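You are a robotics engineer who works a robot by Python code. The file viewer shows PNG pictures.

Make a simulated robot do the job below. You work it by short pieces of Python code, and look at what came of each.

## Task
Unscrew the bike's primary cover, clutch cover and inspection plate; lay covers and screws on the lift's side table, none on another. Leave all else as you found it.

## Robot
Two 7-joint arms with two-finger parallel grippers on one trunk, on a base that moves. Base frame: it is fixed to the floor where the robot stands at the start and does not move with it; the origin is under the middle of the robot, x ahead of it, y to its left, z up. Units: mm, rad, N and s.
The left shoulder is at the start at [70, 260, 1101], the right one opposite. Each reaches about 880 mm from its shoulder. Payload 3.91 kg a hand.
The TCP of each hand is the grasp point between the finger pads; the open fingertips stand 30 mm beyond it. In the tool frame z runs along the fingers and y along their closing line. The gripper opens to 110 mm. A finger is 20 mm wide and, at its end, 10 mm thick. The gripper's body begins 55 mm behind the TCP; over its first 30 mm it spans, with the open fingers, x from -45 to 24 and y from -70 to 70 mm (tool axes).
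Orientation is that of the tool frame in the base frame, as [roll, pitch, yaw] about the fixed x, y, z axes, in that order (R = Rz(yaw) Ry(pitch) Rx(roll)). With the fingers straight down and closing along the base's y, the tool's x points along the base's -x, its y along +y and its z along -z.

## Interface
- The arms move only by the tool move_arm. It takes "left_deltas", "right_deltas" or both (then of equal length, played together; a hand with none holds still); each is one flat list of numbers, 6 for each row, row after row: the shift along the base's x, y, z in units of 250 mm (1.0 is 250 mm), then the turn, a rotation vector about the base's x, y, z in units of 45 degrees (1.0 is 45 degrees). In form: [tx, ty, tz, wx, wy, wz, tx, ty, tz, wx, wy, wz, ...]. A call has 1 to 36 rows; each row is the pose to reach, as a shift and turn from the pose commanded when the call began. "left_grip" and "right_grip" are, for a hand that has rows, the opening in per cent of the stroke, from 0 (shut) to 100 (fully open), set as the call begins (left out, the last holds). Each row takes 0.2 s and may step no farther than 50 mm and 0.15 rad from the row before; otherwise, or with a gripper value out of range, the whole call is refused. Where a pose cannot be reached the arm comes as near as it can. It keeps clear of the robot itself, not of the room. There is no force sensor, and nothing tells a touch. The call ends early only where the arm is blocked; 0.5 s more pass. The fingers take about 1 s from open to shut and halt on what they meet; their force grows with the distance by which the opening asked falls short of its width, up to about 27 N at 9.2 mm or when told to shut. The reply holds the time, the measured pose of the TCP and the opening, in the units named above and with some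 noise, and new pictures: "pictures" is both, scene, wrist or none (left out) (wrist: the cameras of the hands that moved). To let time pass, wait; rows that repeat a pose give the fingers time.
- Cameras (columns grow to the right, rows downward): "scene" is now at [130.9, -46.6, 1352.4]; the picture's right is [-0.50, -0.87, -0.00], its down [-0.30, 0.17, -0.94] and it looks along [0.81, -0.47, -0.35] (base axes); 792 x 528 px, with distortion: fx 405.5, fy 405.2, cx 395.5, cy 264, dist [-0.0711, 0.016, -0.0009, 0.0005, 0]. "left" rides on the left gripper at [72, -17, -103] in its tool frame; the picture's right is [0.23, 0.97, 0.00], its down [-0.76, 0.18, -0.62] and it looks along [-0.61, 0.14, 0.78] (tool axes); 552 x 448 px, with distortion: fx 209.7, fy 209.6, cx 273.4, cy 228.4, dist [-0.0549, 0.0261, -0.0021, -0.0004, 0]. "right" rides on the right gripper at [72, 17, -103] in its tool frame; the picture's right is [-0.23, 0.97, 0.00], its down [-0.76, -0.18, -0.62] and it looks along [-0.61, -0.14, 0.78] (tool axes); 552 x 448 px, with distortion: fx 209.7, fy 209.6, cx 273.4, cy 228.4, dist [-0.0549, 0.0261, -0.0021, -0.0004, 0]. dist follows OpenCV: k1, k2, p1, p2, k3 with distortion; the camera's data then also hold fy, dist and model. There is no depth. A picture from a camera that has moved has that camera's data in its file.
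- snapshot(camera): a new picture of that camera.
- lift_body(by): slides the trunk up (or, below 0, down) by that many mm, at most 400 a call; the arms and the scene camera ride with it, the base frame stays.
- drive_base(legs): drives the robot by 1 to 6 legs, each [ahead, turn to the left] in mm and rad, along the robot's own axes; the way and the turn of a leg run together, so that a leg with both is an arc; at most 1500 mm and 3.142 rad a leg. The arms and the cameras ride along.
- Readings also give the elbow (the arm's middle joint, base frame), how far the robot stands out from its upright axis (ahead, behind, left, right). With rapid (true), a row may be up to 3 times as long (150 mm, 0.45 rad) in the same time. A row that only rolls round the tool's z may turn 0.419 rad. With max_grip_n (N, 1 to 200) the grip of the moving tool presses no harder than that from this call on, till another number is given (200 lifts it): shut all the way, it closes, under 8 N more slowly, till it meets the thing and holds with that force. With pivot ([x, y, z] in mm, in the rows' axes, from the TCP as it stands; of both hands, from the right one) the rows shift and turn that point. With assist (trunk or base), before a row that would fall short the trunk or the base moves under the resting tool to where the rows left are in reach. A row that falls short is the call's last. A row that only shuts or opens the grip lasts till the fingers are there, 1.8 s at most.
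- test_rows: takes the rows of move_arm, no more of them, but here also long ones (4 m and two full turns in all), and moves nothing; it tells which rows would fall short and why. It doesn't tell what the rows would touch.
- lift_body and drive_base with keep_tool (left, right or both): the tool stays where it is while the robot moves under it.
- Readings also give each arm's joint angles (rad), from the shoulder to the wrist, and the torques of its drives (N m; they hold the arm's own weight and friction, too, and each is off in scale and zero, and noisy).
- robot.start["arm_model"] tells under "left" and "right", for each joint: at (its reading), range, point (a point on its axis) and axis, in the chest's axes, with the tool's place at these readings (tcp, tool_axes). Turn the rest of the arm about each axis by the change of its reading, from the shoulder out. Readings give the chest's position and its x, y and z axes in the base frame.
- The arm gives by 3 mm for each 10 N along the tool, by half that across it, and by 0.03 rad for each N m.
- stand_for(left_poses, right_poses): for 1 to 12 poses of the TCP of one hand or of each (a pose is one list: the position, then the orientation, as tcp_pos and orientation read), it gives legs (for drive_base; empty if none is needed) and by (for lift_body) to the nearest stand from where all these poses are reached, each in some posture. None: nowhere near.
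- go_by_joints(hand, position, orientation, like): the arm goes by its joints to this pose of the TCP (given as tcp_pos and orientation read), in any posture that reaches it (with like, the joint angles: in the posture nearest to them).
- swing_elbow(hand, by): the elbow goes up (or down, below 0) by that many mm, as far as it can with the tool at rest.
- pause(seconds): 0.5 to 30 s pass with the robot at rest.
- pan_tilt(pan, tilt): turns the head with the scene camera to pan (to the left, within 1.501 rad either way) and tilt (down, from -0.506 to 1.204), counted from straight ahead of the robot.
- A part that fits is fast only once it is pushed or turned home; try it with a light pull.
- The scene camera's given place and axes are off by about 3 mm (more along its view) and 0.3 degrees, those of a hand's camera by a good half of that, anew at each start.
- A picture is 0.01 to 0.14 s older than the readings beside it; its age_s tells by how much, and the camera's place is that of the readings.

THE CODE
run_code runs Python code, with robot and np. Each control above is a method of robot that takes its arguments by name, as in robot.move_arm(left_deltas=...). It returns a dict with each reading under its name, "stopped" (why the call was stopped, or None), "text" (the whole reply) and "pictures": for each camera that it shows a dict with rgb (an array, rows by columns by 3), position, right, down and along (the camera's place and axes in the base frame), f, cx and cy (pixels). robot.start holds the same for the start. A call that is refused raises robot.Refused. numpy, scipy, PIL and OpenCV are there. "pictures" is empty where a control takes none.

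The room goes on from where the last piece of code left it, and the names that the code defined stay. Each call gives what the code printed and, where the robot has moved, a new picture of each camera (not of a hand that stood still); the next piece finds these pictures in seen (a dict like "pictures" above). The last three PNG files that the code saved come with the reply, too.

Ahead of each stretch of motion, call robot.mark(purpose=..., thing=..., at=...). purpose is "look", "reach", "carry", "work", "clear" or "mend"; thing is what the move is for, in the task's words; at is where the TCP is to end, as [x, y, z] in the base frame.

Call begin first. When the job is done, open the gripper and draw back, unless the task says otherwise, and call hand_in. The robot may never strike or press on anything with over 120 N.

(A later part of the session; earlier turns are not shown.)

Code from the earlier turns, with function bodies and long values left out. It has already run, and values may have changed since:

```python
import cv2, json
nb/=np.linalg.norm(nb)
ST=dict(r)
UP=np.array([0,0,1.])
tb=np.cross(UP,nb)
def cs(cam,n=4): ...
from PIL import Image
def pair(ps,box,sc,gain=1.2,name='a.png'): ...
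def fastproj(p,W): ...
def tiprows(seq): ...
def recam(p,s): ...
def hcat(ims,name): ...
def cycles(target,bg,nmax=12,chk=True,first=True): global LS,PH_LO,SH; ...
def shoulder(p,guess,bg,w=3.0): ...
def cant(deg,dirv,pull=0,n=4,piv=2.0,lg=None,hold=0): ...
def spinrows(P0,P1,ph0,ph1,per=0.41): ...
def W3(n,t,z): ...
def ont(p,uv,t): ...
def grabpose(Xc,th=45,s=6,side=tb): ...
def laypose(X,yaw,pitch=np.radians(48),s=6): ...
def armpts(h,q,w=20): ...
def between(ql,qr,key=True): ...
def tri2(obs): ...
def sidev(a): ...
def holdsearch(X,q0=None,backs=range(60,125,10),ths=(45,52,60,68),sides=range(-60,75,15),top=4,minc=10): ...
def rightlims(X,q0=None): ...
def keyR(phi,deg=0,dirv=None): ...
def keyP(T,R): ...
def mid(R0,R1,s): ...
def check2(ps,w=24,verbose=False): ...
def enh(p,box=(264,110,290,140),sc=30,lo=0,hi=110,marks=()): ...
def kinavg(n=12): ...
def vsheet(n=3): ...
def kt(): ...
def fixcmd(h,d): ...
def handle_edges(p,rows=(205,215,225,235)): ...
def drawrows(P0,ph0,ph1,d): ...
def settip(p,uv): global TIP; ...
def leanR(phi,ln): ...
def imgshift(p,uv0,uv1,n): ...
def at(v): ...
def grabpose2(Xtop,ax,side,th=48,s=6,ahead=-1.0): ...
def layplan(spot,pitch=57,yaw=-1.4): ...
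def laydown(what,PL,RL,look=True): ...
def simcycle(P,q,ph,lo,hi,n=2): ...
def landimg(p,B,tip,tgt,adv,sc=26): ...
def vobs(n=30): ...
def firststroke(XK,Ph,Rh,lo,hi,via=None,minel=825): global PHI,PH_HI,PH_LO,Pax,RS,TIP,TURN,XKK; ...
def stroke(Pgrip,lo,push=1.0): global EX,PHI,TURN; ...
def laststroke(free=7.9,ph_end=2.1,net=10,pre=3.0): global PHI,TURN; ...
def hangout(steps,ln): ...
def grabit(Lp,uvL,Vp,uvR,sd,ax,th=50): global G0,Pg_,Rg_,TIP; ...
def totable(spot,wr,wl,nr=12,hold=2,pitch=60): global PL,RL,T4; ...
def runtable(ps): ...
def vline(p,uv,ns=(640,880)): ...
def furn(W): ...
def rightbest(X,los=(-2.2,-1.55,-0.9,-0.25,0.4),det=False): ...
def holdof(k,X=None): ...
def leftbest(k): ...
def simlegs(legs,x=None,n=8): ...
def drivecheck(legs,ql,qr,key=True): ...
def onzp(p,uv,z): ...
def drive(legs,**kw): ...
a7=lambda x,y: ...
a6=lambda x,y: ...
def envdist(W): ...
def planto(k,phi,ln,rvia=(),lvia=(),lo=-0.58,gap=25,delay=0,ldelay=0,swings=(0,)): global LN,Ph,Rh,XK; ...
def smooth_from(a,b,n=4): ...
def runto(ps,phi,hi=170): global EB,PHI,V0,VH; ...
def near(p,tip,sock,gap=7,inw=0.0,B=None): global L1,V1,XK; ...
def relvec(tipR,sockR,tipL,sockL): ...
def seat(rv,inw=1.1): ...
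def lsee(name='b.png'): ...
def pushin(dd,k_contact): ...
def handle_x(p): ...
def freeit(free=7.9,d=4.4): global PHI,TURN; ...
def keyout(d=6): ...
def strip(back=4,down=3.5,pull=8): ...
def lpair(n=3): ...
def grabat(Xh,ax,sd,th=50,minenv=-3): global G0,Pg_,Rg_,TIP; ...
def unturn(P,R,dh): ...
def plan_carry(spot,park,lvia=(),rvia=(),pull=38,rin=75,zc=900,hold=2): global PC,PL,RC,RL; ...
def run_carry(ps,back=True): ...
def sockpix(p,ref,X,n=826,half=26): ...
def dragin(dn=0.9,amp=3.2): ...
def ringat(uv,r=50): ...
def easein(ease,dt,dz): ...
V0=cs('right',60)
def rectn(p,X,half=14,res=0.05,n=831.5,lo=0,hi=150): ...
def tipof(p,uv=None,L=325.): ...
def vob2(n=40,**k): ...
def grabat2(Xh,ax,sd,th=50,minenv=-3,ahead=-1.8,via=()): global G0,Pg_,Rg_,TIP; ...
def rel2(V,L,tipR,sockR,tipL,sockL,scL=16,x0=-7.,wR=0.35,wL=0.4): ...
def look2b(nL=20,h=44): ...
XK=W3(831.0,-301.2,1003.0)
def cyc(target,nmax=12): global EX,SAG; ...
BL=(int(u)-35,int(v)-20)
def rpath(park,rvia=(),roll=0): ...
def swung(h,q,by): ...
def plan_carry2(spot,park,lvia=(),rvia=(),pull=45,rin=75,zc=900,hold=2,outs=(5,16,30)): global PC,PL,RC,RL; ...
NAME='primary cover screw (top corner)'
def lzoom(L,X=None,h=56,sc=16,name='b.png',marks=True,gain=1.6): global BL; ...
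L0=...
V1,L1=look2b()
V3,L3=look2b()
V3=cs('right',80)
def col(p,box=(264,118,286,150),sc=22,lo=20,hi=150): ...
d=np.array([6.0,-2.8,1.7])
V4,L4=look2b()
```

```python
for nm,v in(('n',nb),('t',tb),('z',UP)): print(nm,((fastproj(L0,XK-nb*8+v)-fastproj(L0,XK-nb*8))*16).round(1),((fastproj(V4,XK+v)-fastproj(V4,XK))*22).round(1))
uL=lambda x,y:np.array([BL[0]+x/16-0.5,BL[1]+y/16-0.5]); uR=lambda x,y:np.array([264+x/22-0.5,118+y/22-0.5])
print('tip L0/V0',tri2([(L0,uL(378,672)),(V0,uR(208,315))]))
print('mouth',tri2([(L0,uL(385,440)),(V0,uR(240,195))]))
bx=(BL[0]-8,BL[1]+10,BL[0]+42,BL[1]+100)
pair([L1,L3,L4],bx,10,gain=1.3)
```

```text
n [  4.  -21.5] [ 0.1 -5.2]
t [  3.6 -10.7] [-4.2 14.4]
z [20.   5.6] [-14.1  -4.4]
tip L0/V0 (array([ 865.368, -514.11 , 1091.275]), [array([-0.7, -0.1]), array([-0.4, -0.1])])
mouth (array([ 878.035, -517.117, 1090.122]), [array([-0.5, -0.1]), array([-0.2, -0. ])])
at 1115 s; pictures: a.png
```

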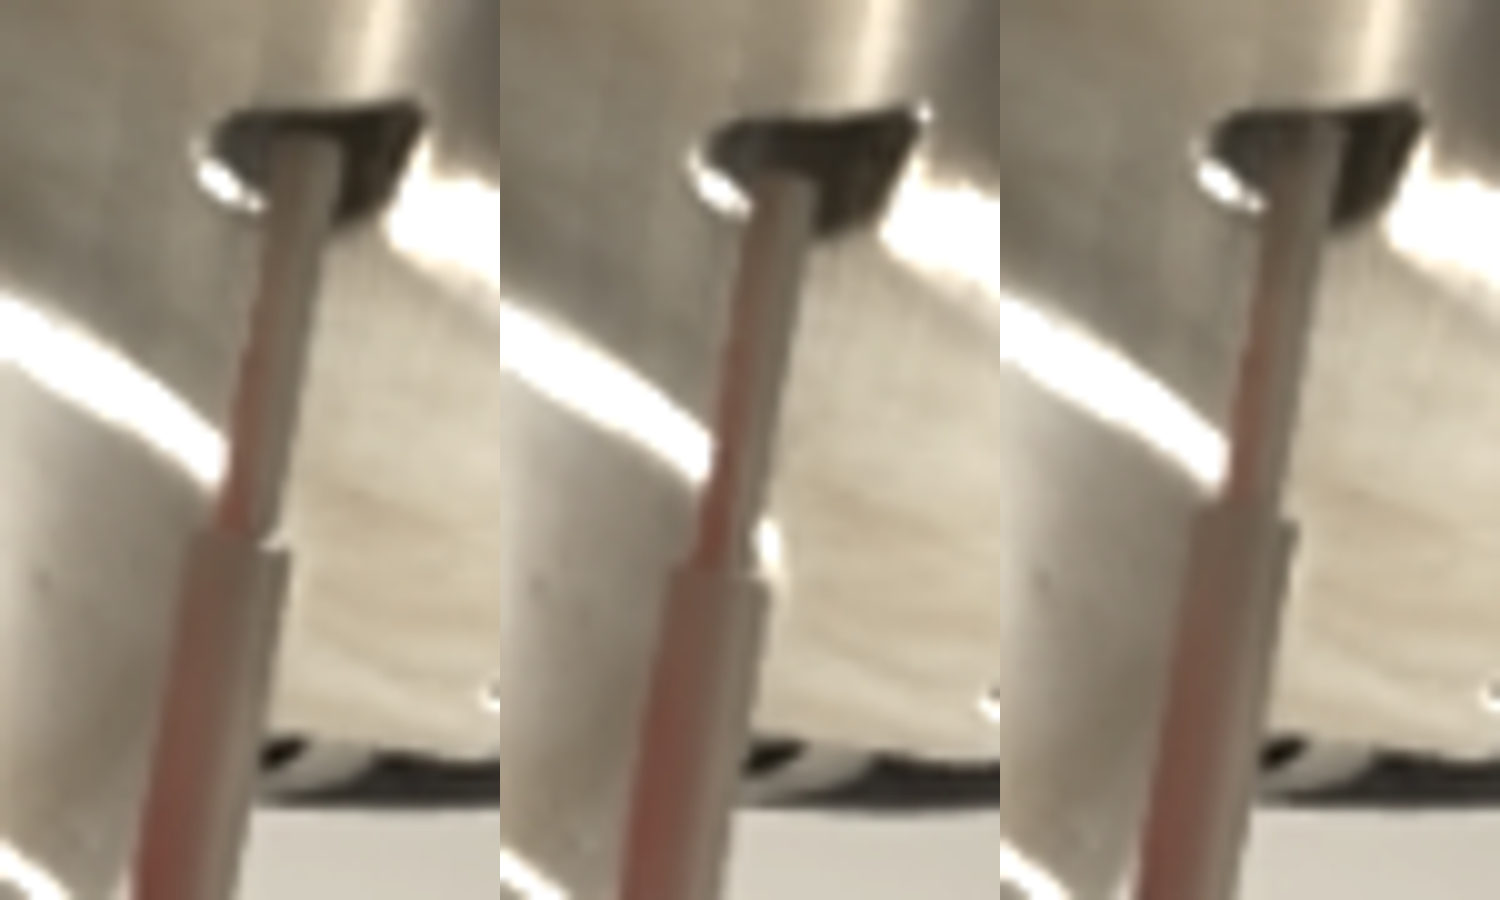

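```python
tiprows([([1.2,0,0],0),([2.5,0,0],0)]); V5,L5=look2b(); pair([L3,L4,L5],bx,10,gain=1.3,name='b.png'); print(ST['right_joint torques'],ST['left_joint torques'])
```

```text
kin n -1.0 cmd n -0.0
[24.76, 0.51, 9.83, 0.48, 3.19, 0.2, -0.03] [25.18, -1.91, 5.95, 3.85, 1.75, 0.33, -0.09]
at 1116 s; pictures: scene, a.png, b.png
```

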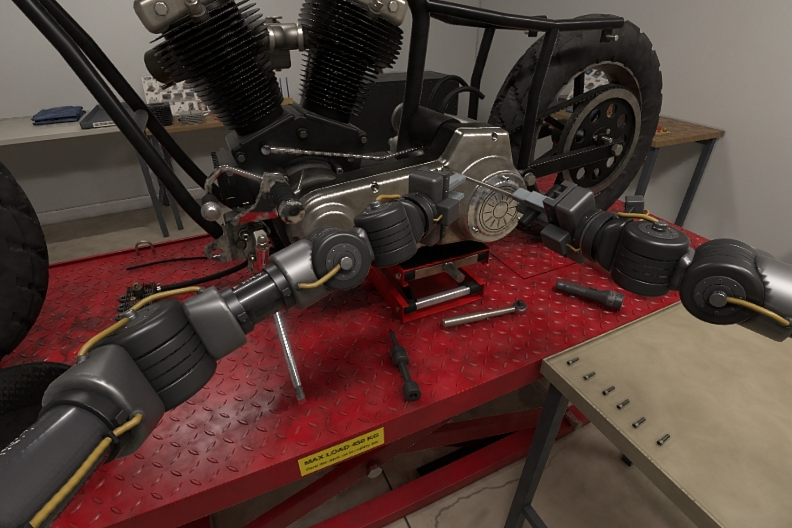

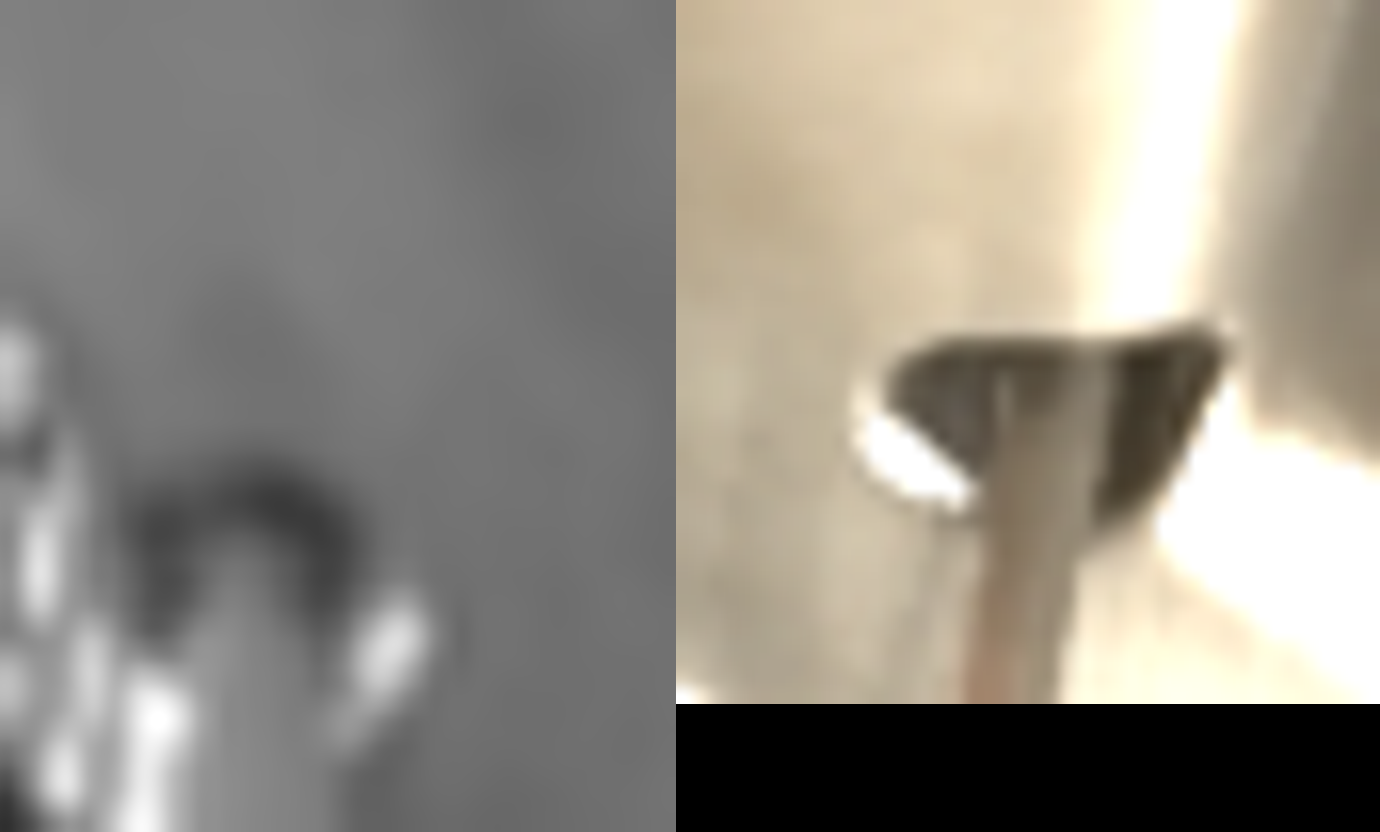

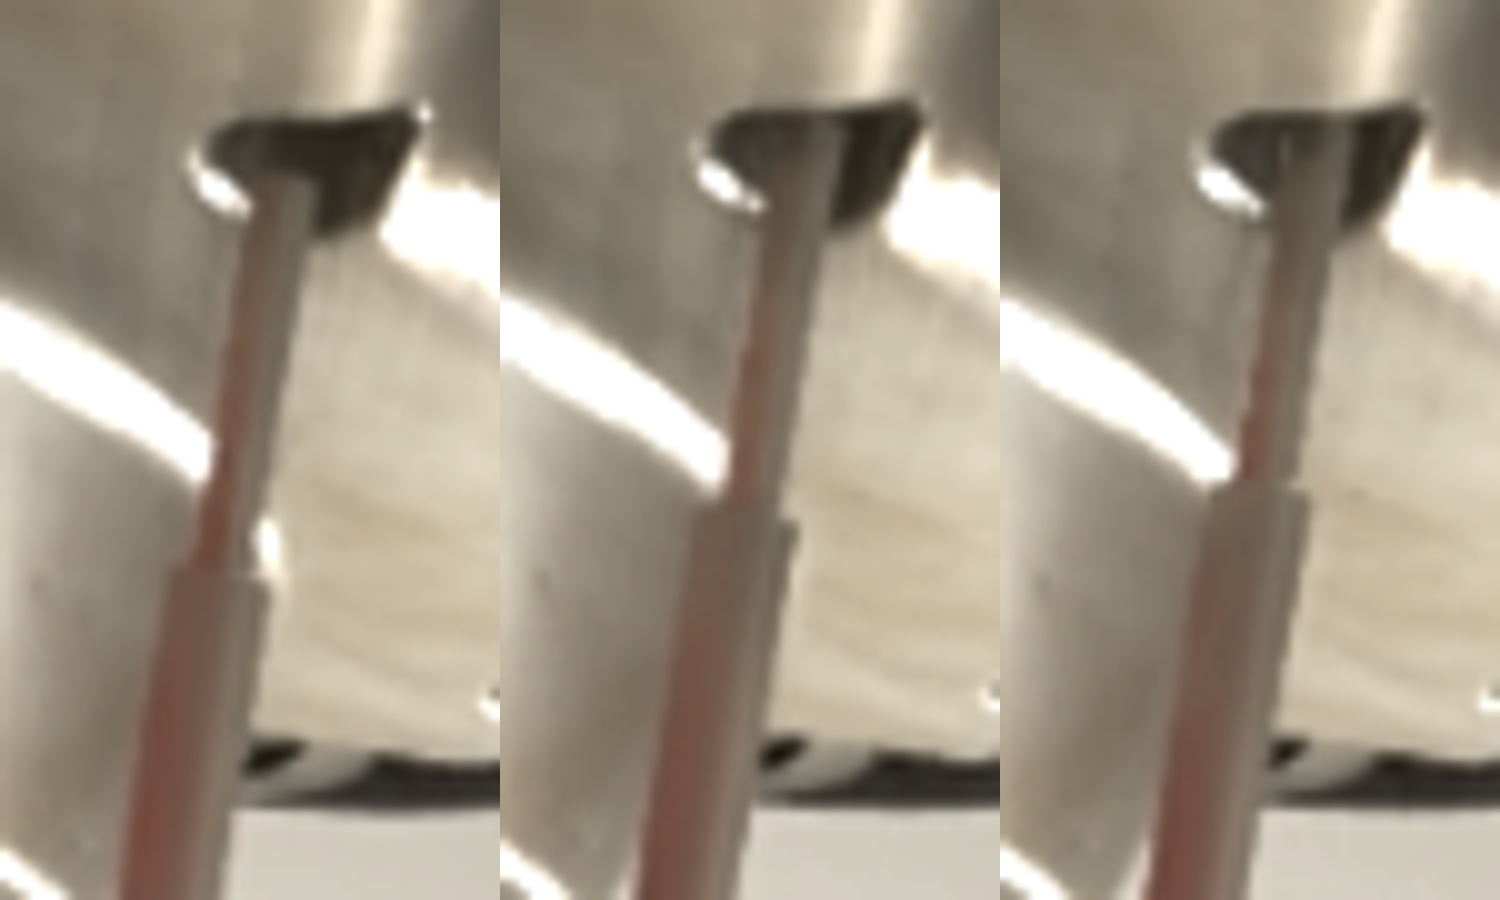

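```python
d=np.array([3.6,0.9,-0.3]); tiprows([(d*[0.4,0.9,0.9],0),(d*[0.8,1,1],0),(d,0)]); V6,L6=look2b(); pair([L5,L6],bx,10,gain=1.3,name='b.png')
```

```text
kin n 0.8 cmd n 3.6
at 1117 s; pictures: scene, a.png, b.png
```

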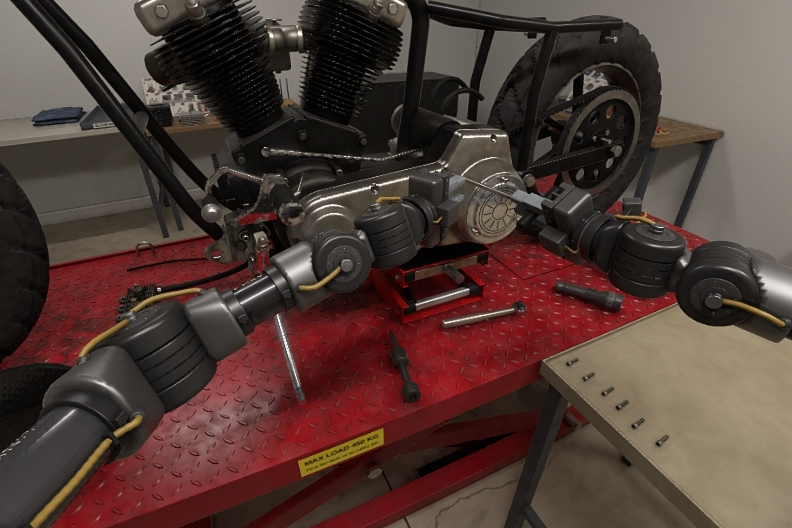

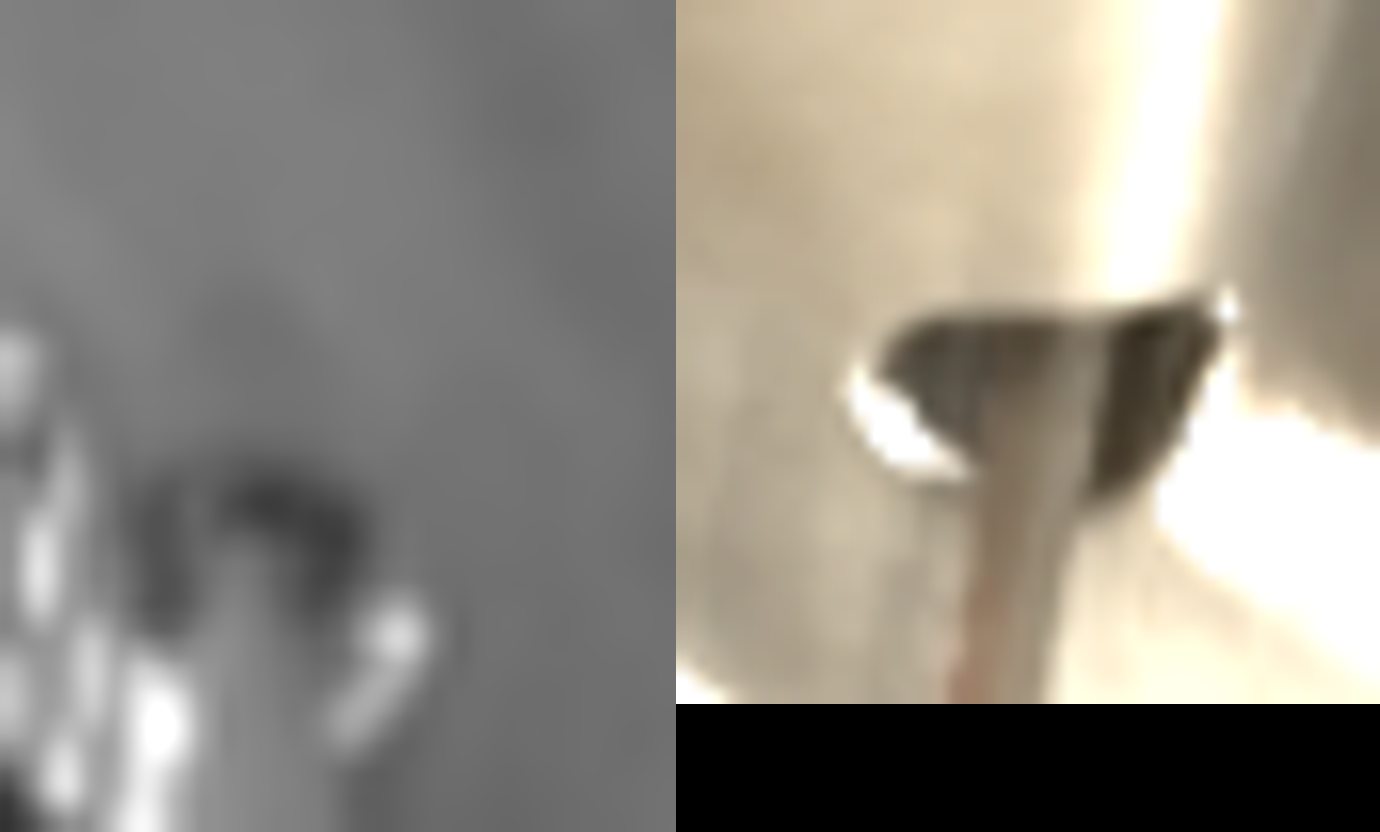

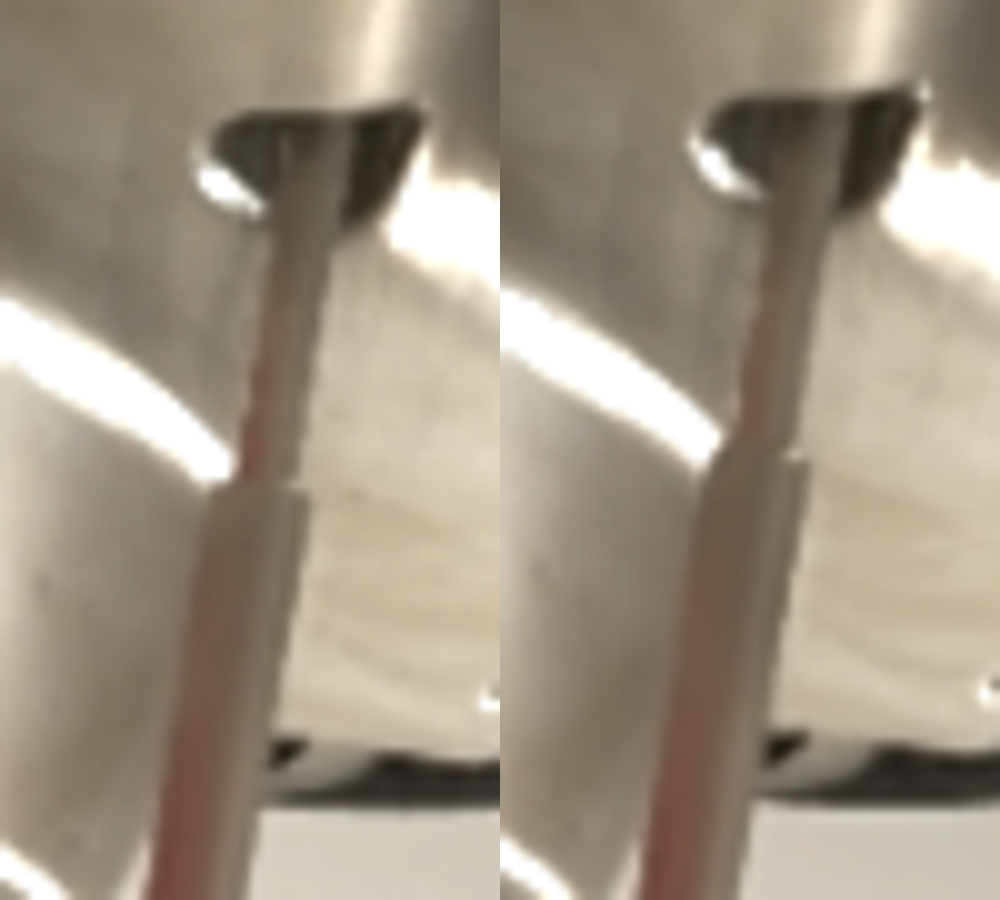

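```python
robot.mark(purpose='work',thing='seat the key in the '+NAME,at=[float(v) for v in XK-nb*218])
tiprows([([-2.0,-0.3,0.05],-0.1),([-2.6,-1.0,0.15],-0.22),([-2.6,-1.5,0.2],-0.06),([-2.3,-1.7,0.2],0.1),([-1.4,-1.7,0.2],0)]); V7,L7=look2b(); pair([L5,L6,L7],bx,10,gain=1.3,name='b.png')
```

```text
kin n 0.2 cmd n 2.2
at 1118 s; pictures: scene, a.png, b.png
```

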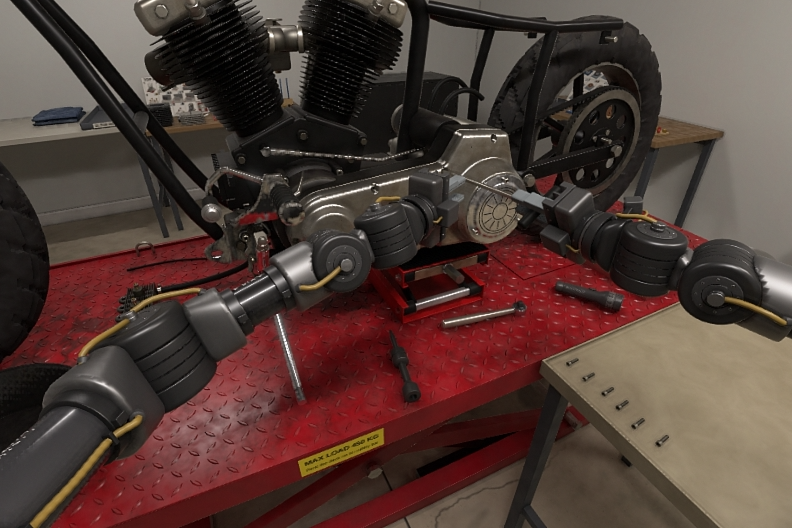

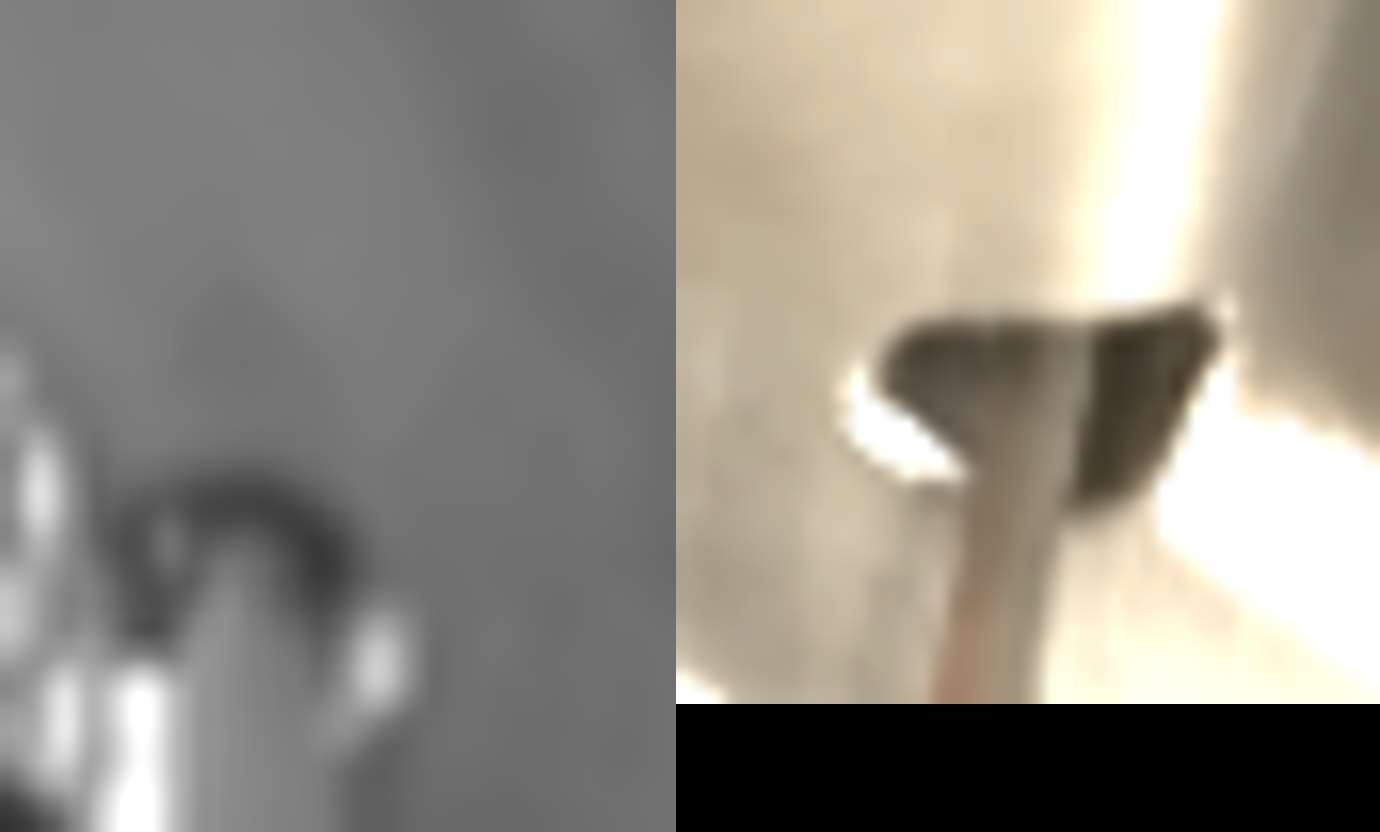

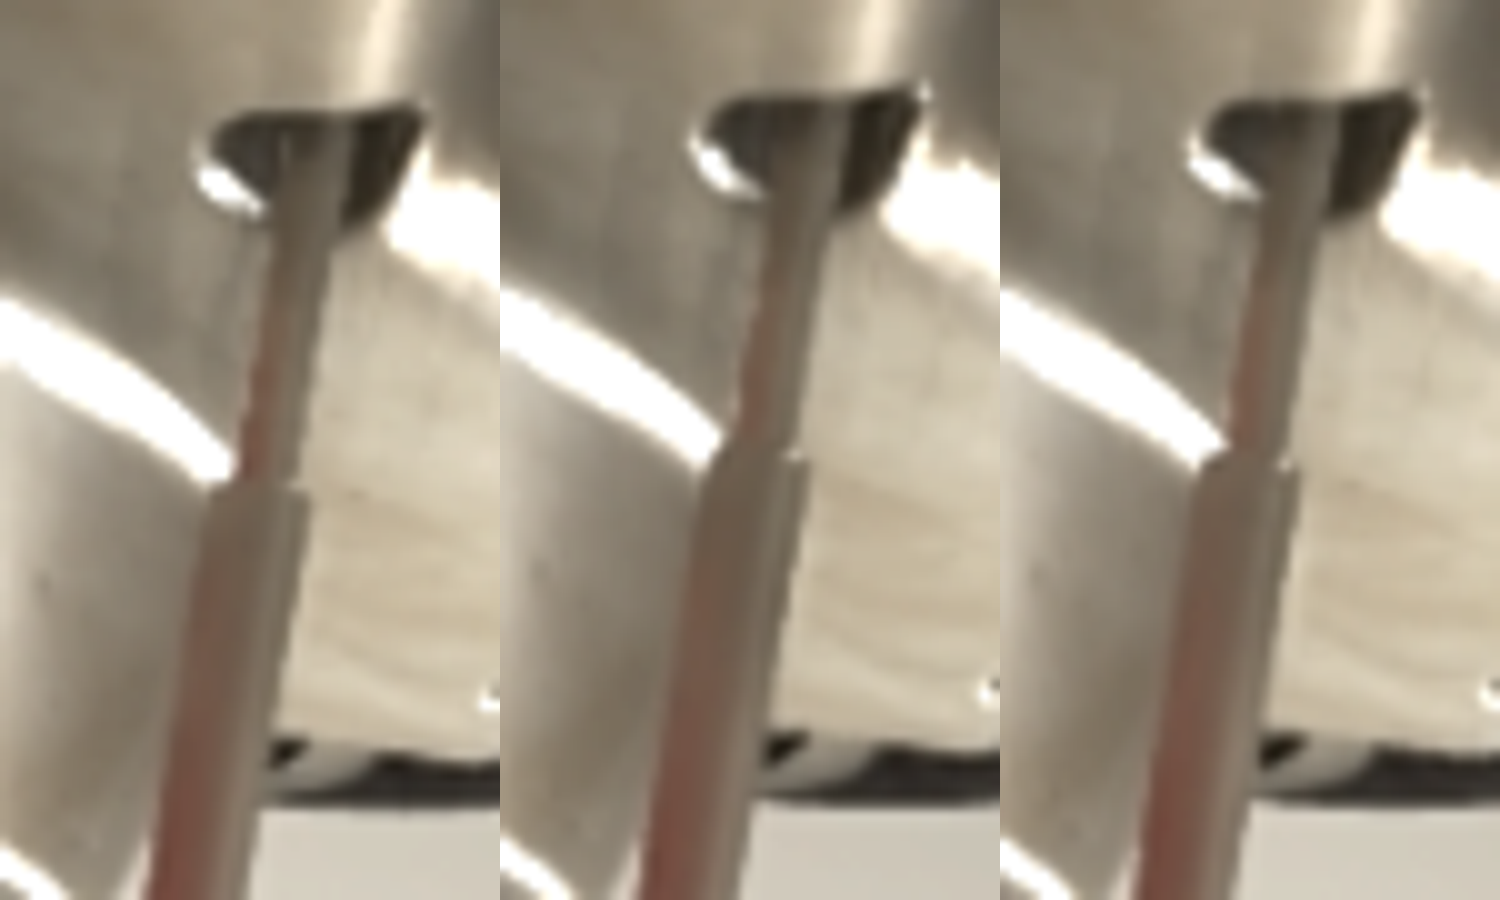

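```python
tiprows([([-1.3,-0.2,0.4],0.1),([-1.7,-0.4,0.8],0.2),([-1.6,-0.6,0.9],0.04),([-1.3,-0.6,0.9],-0.12),([-0.3,-0.6,0.9],0)]); V8,L8=look2b(); pair([L6,L7,L8],bx,10,gain=1.3,name='b.png')
```

```text
kin n -0.4 cmd n 1.9
at 1120 s; pictures: scene, a.png, b.png
```

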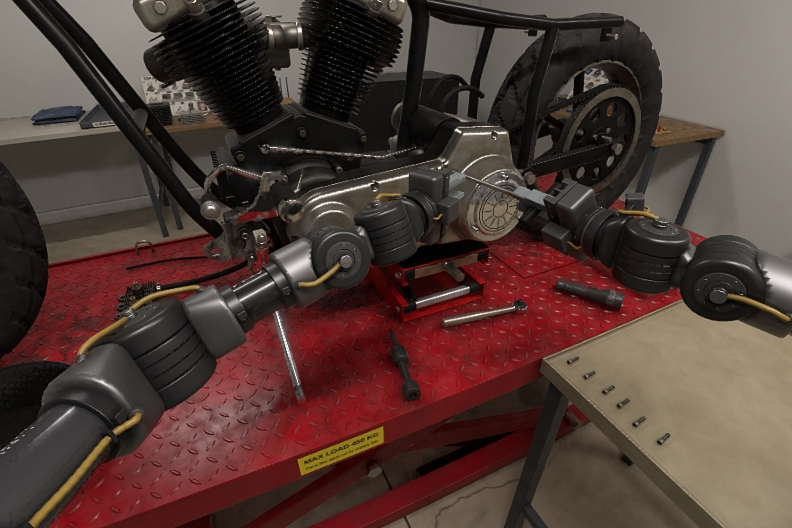

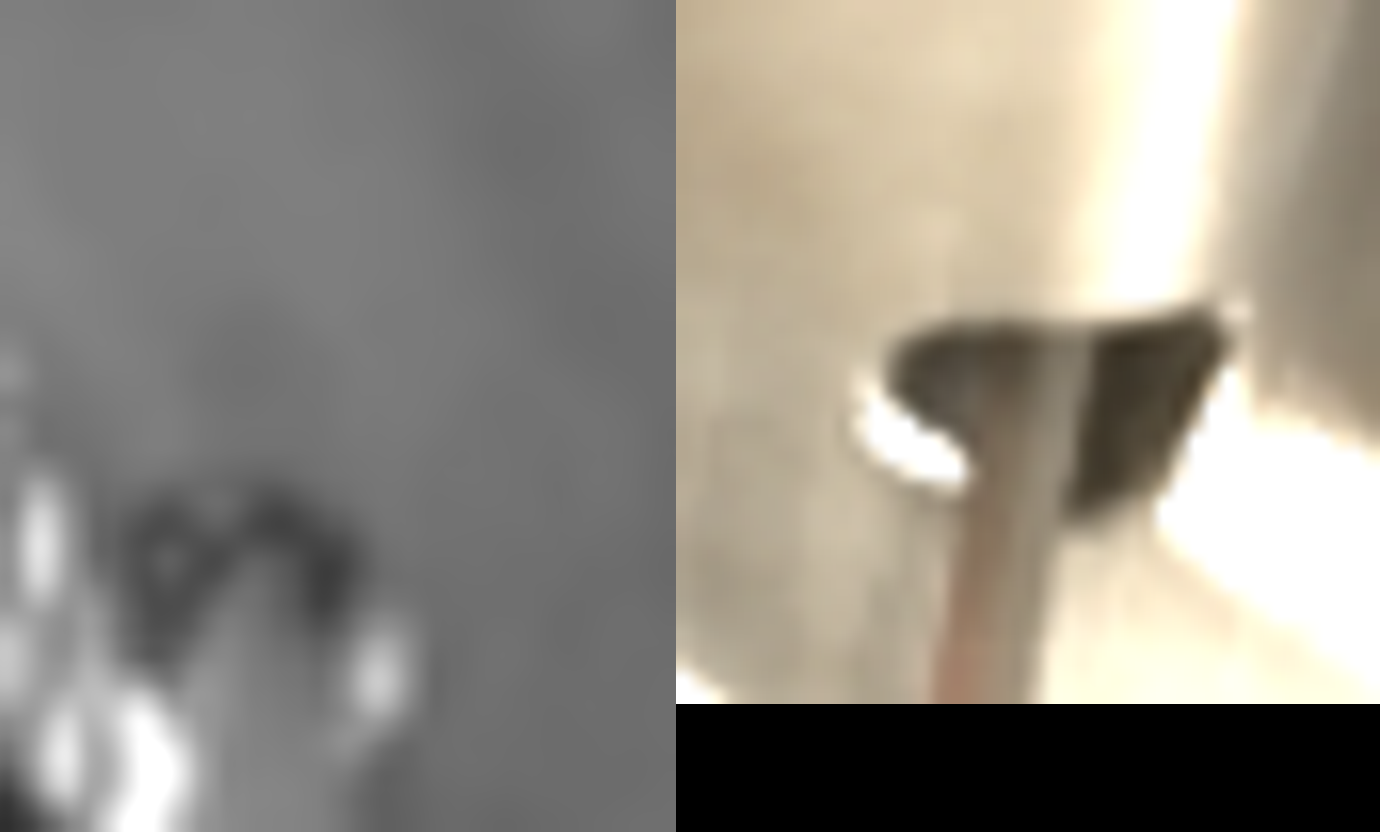

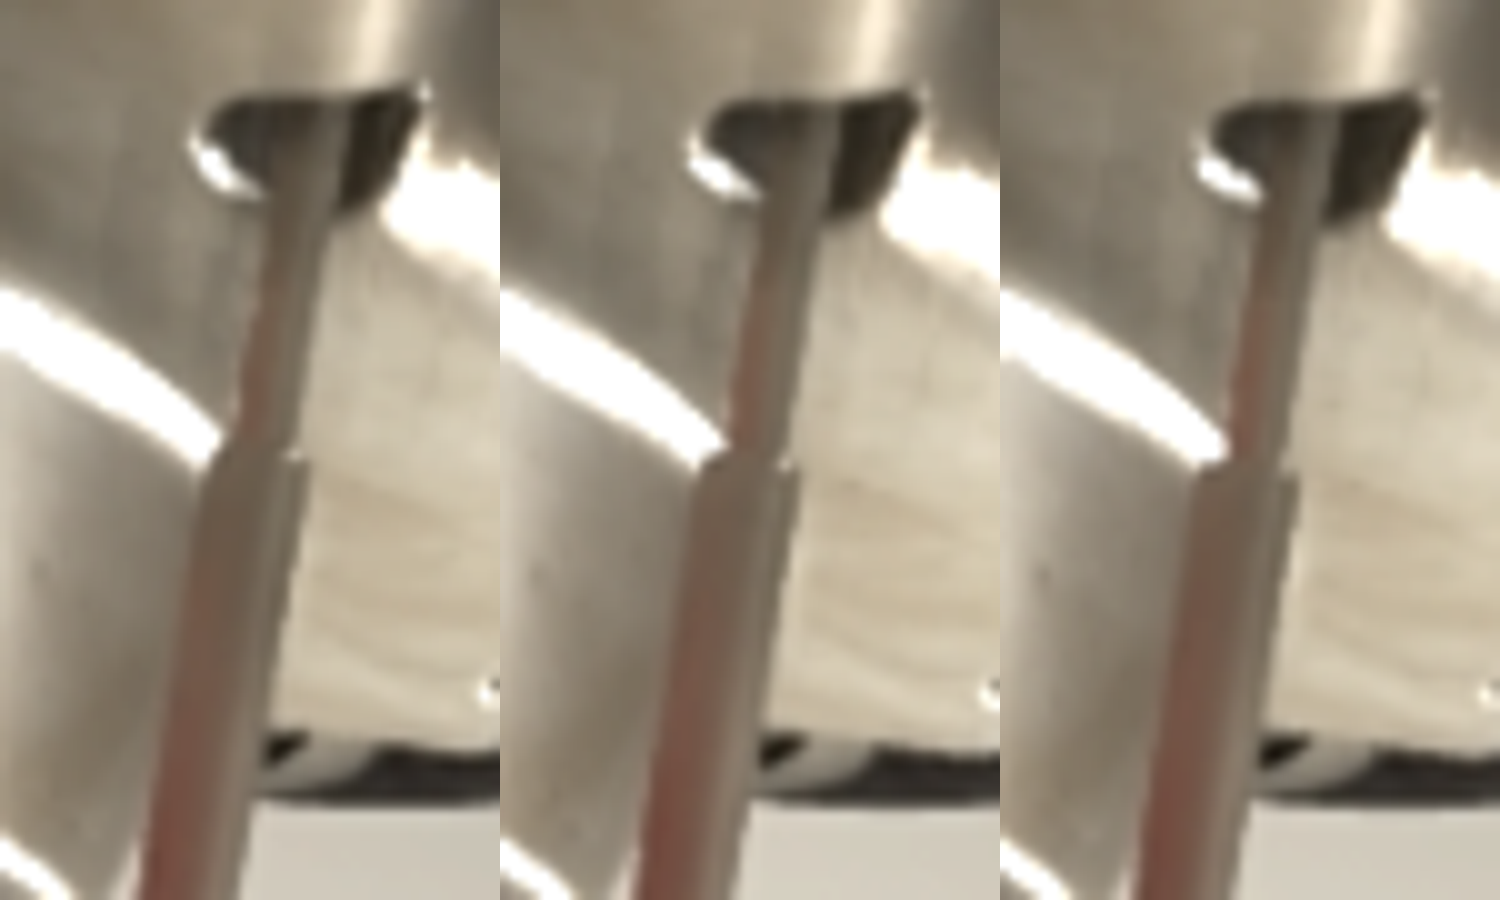

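```python
tiprows([([-2.6,0,0],0),([-3.6,0.1,0.5],0),([-3.6,0.2,0.8],0)]); V9,L9=look2b(); hcat([col(p,box=(264,122,286,148)) for p in(V3,V8,V9)],'b.png')
```

```text
kin n -2.4 cmd n -1.7
at 1121 s; pictures: scene, a.png, b.png
```

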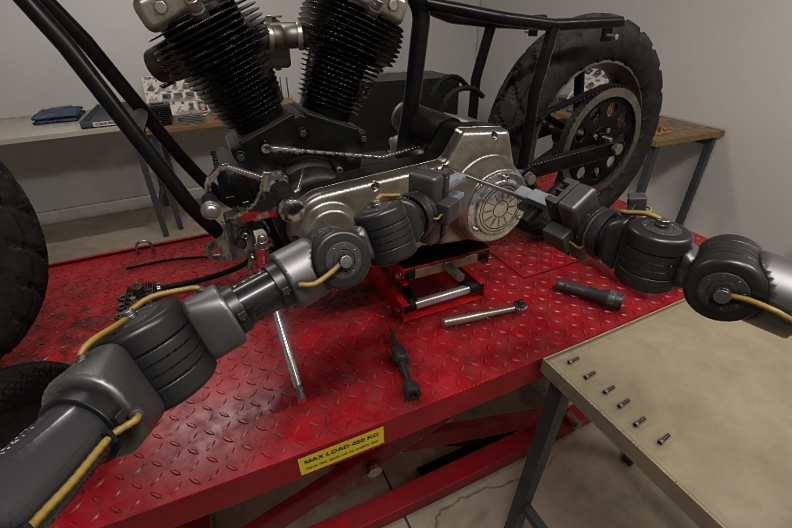

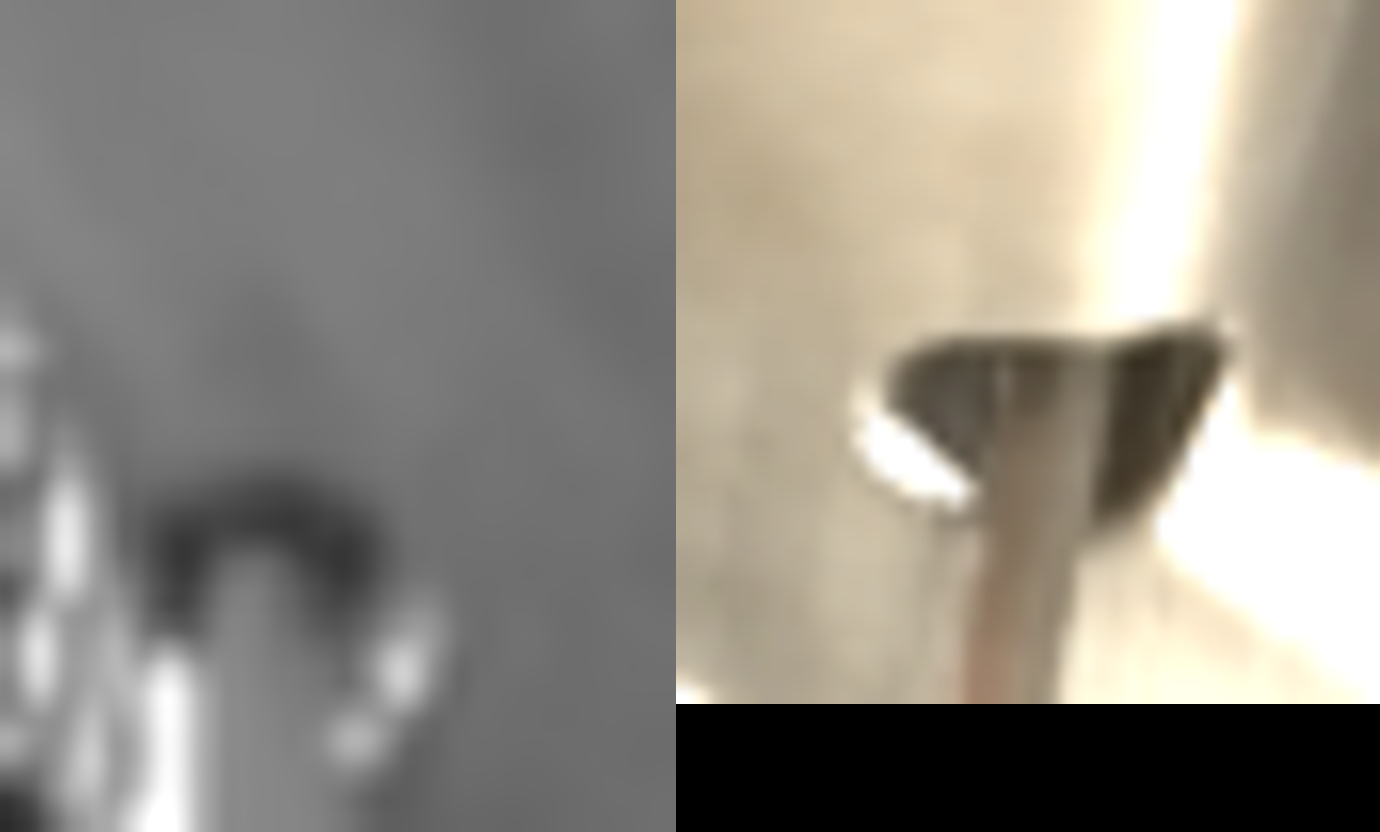

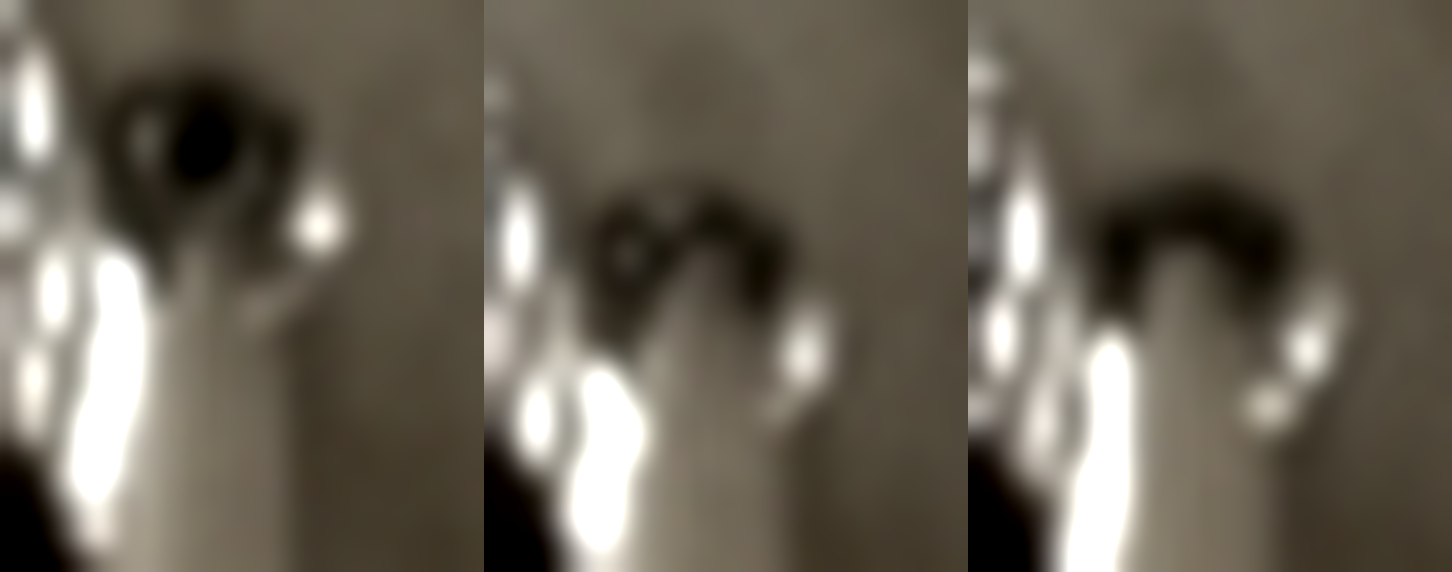

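```python
tiprows([([1.4,-0.3,0],0),([2.1,-0.7,0],-0.06),([2.5,-1.1,0],-0.12),([2.9,-1.3,0],0.04),([3.5,-1.3,0],0)]); V10,L10=look2b(); pair([L8,L9,L10],bx,10,gain=1.3,name='b.png')
```

```text
kin n -0.8 cmd n 1.8
at 1122 s; pictures: scene, a.png, b.png
```

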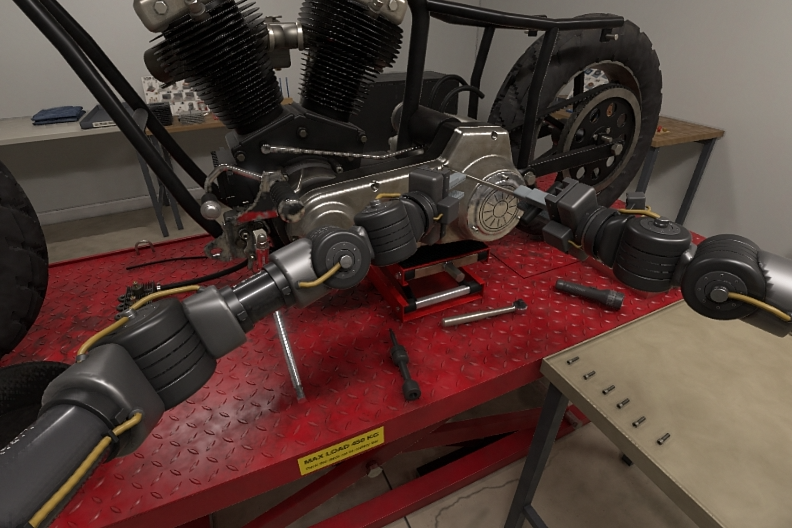

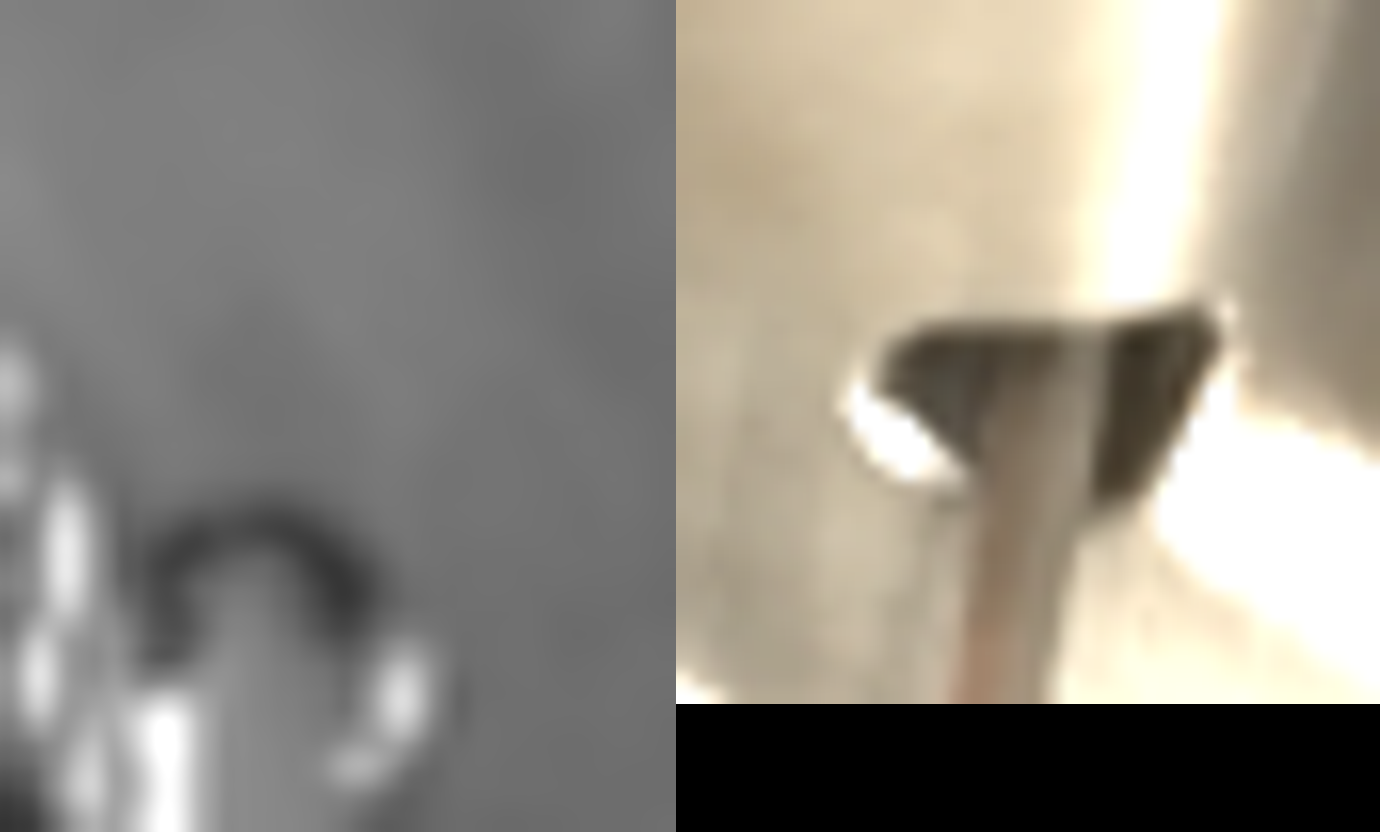

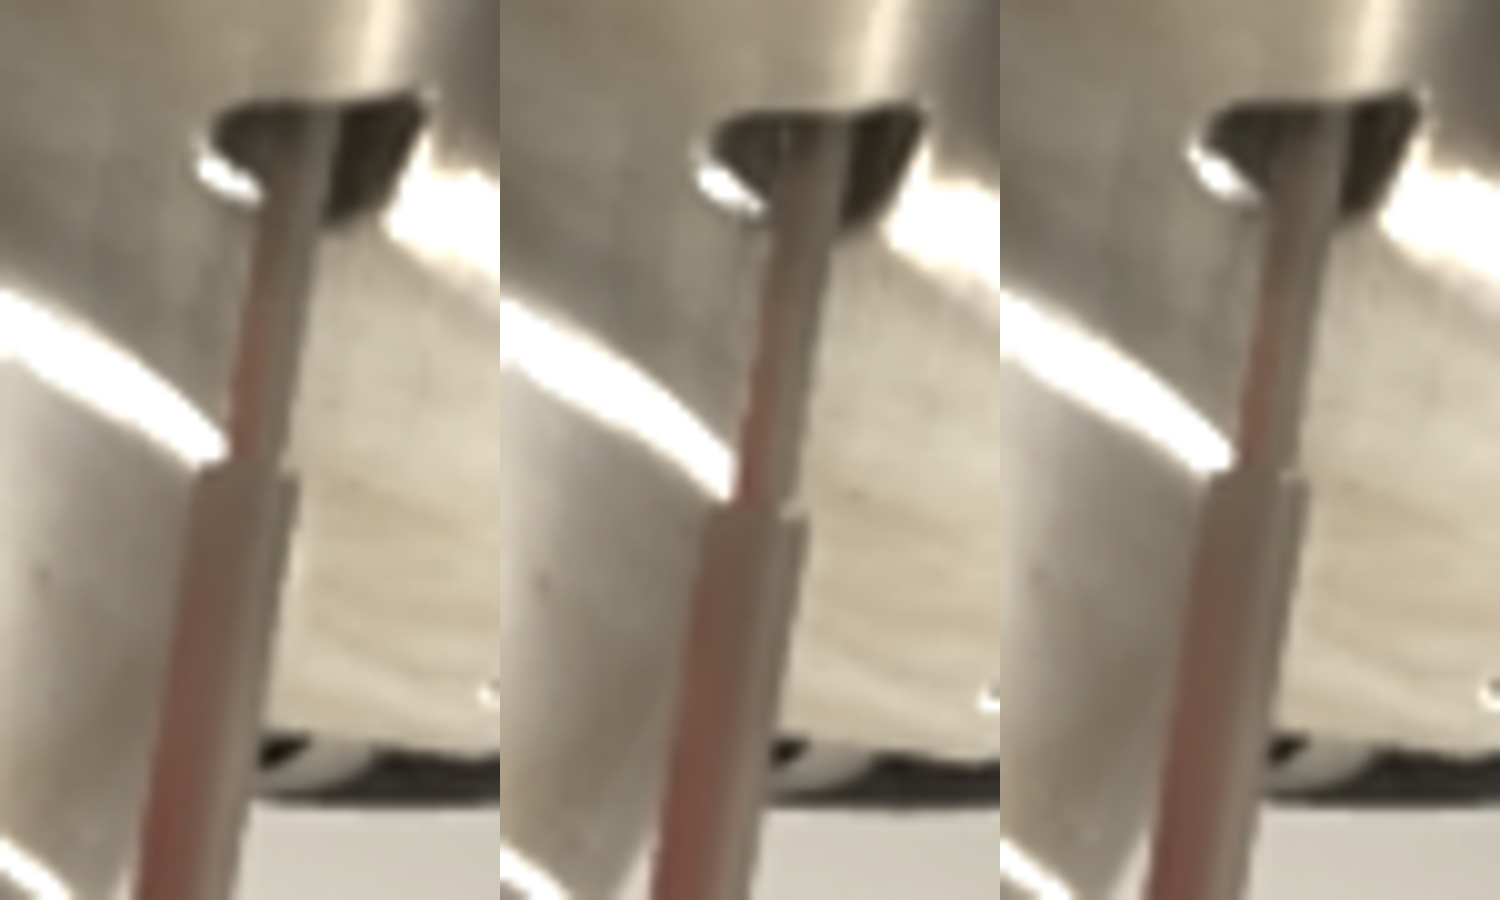

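```python
tiprows([([-2.4,0.2,0],0),([-2.7,0.7,-0.15],0),([-1.7,0.8,-0.2],0),([-1.1,0.7,-0.2],-0.1),([-0.8,0.6,-0.2],0.08),([-0.2,0.6,-0.2],0)]); V11,L11=look2b(); pair([L8,L10,L11],bx,10,gain=1.3,name='b.png')
```

```text
kin n -0.7 cmd n 1.6
at 1124 s; pictures: scene, a.png, b.png
```

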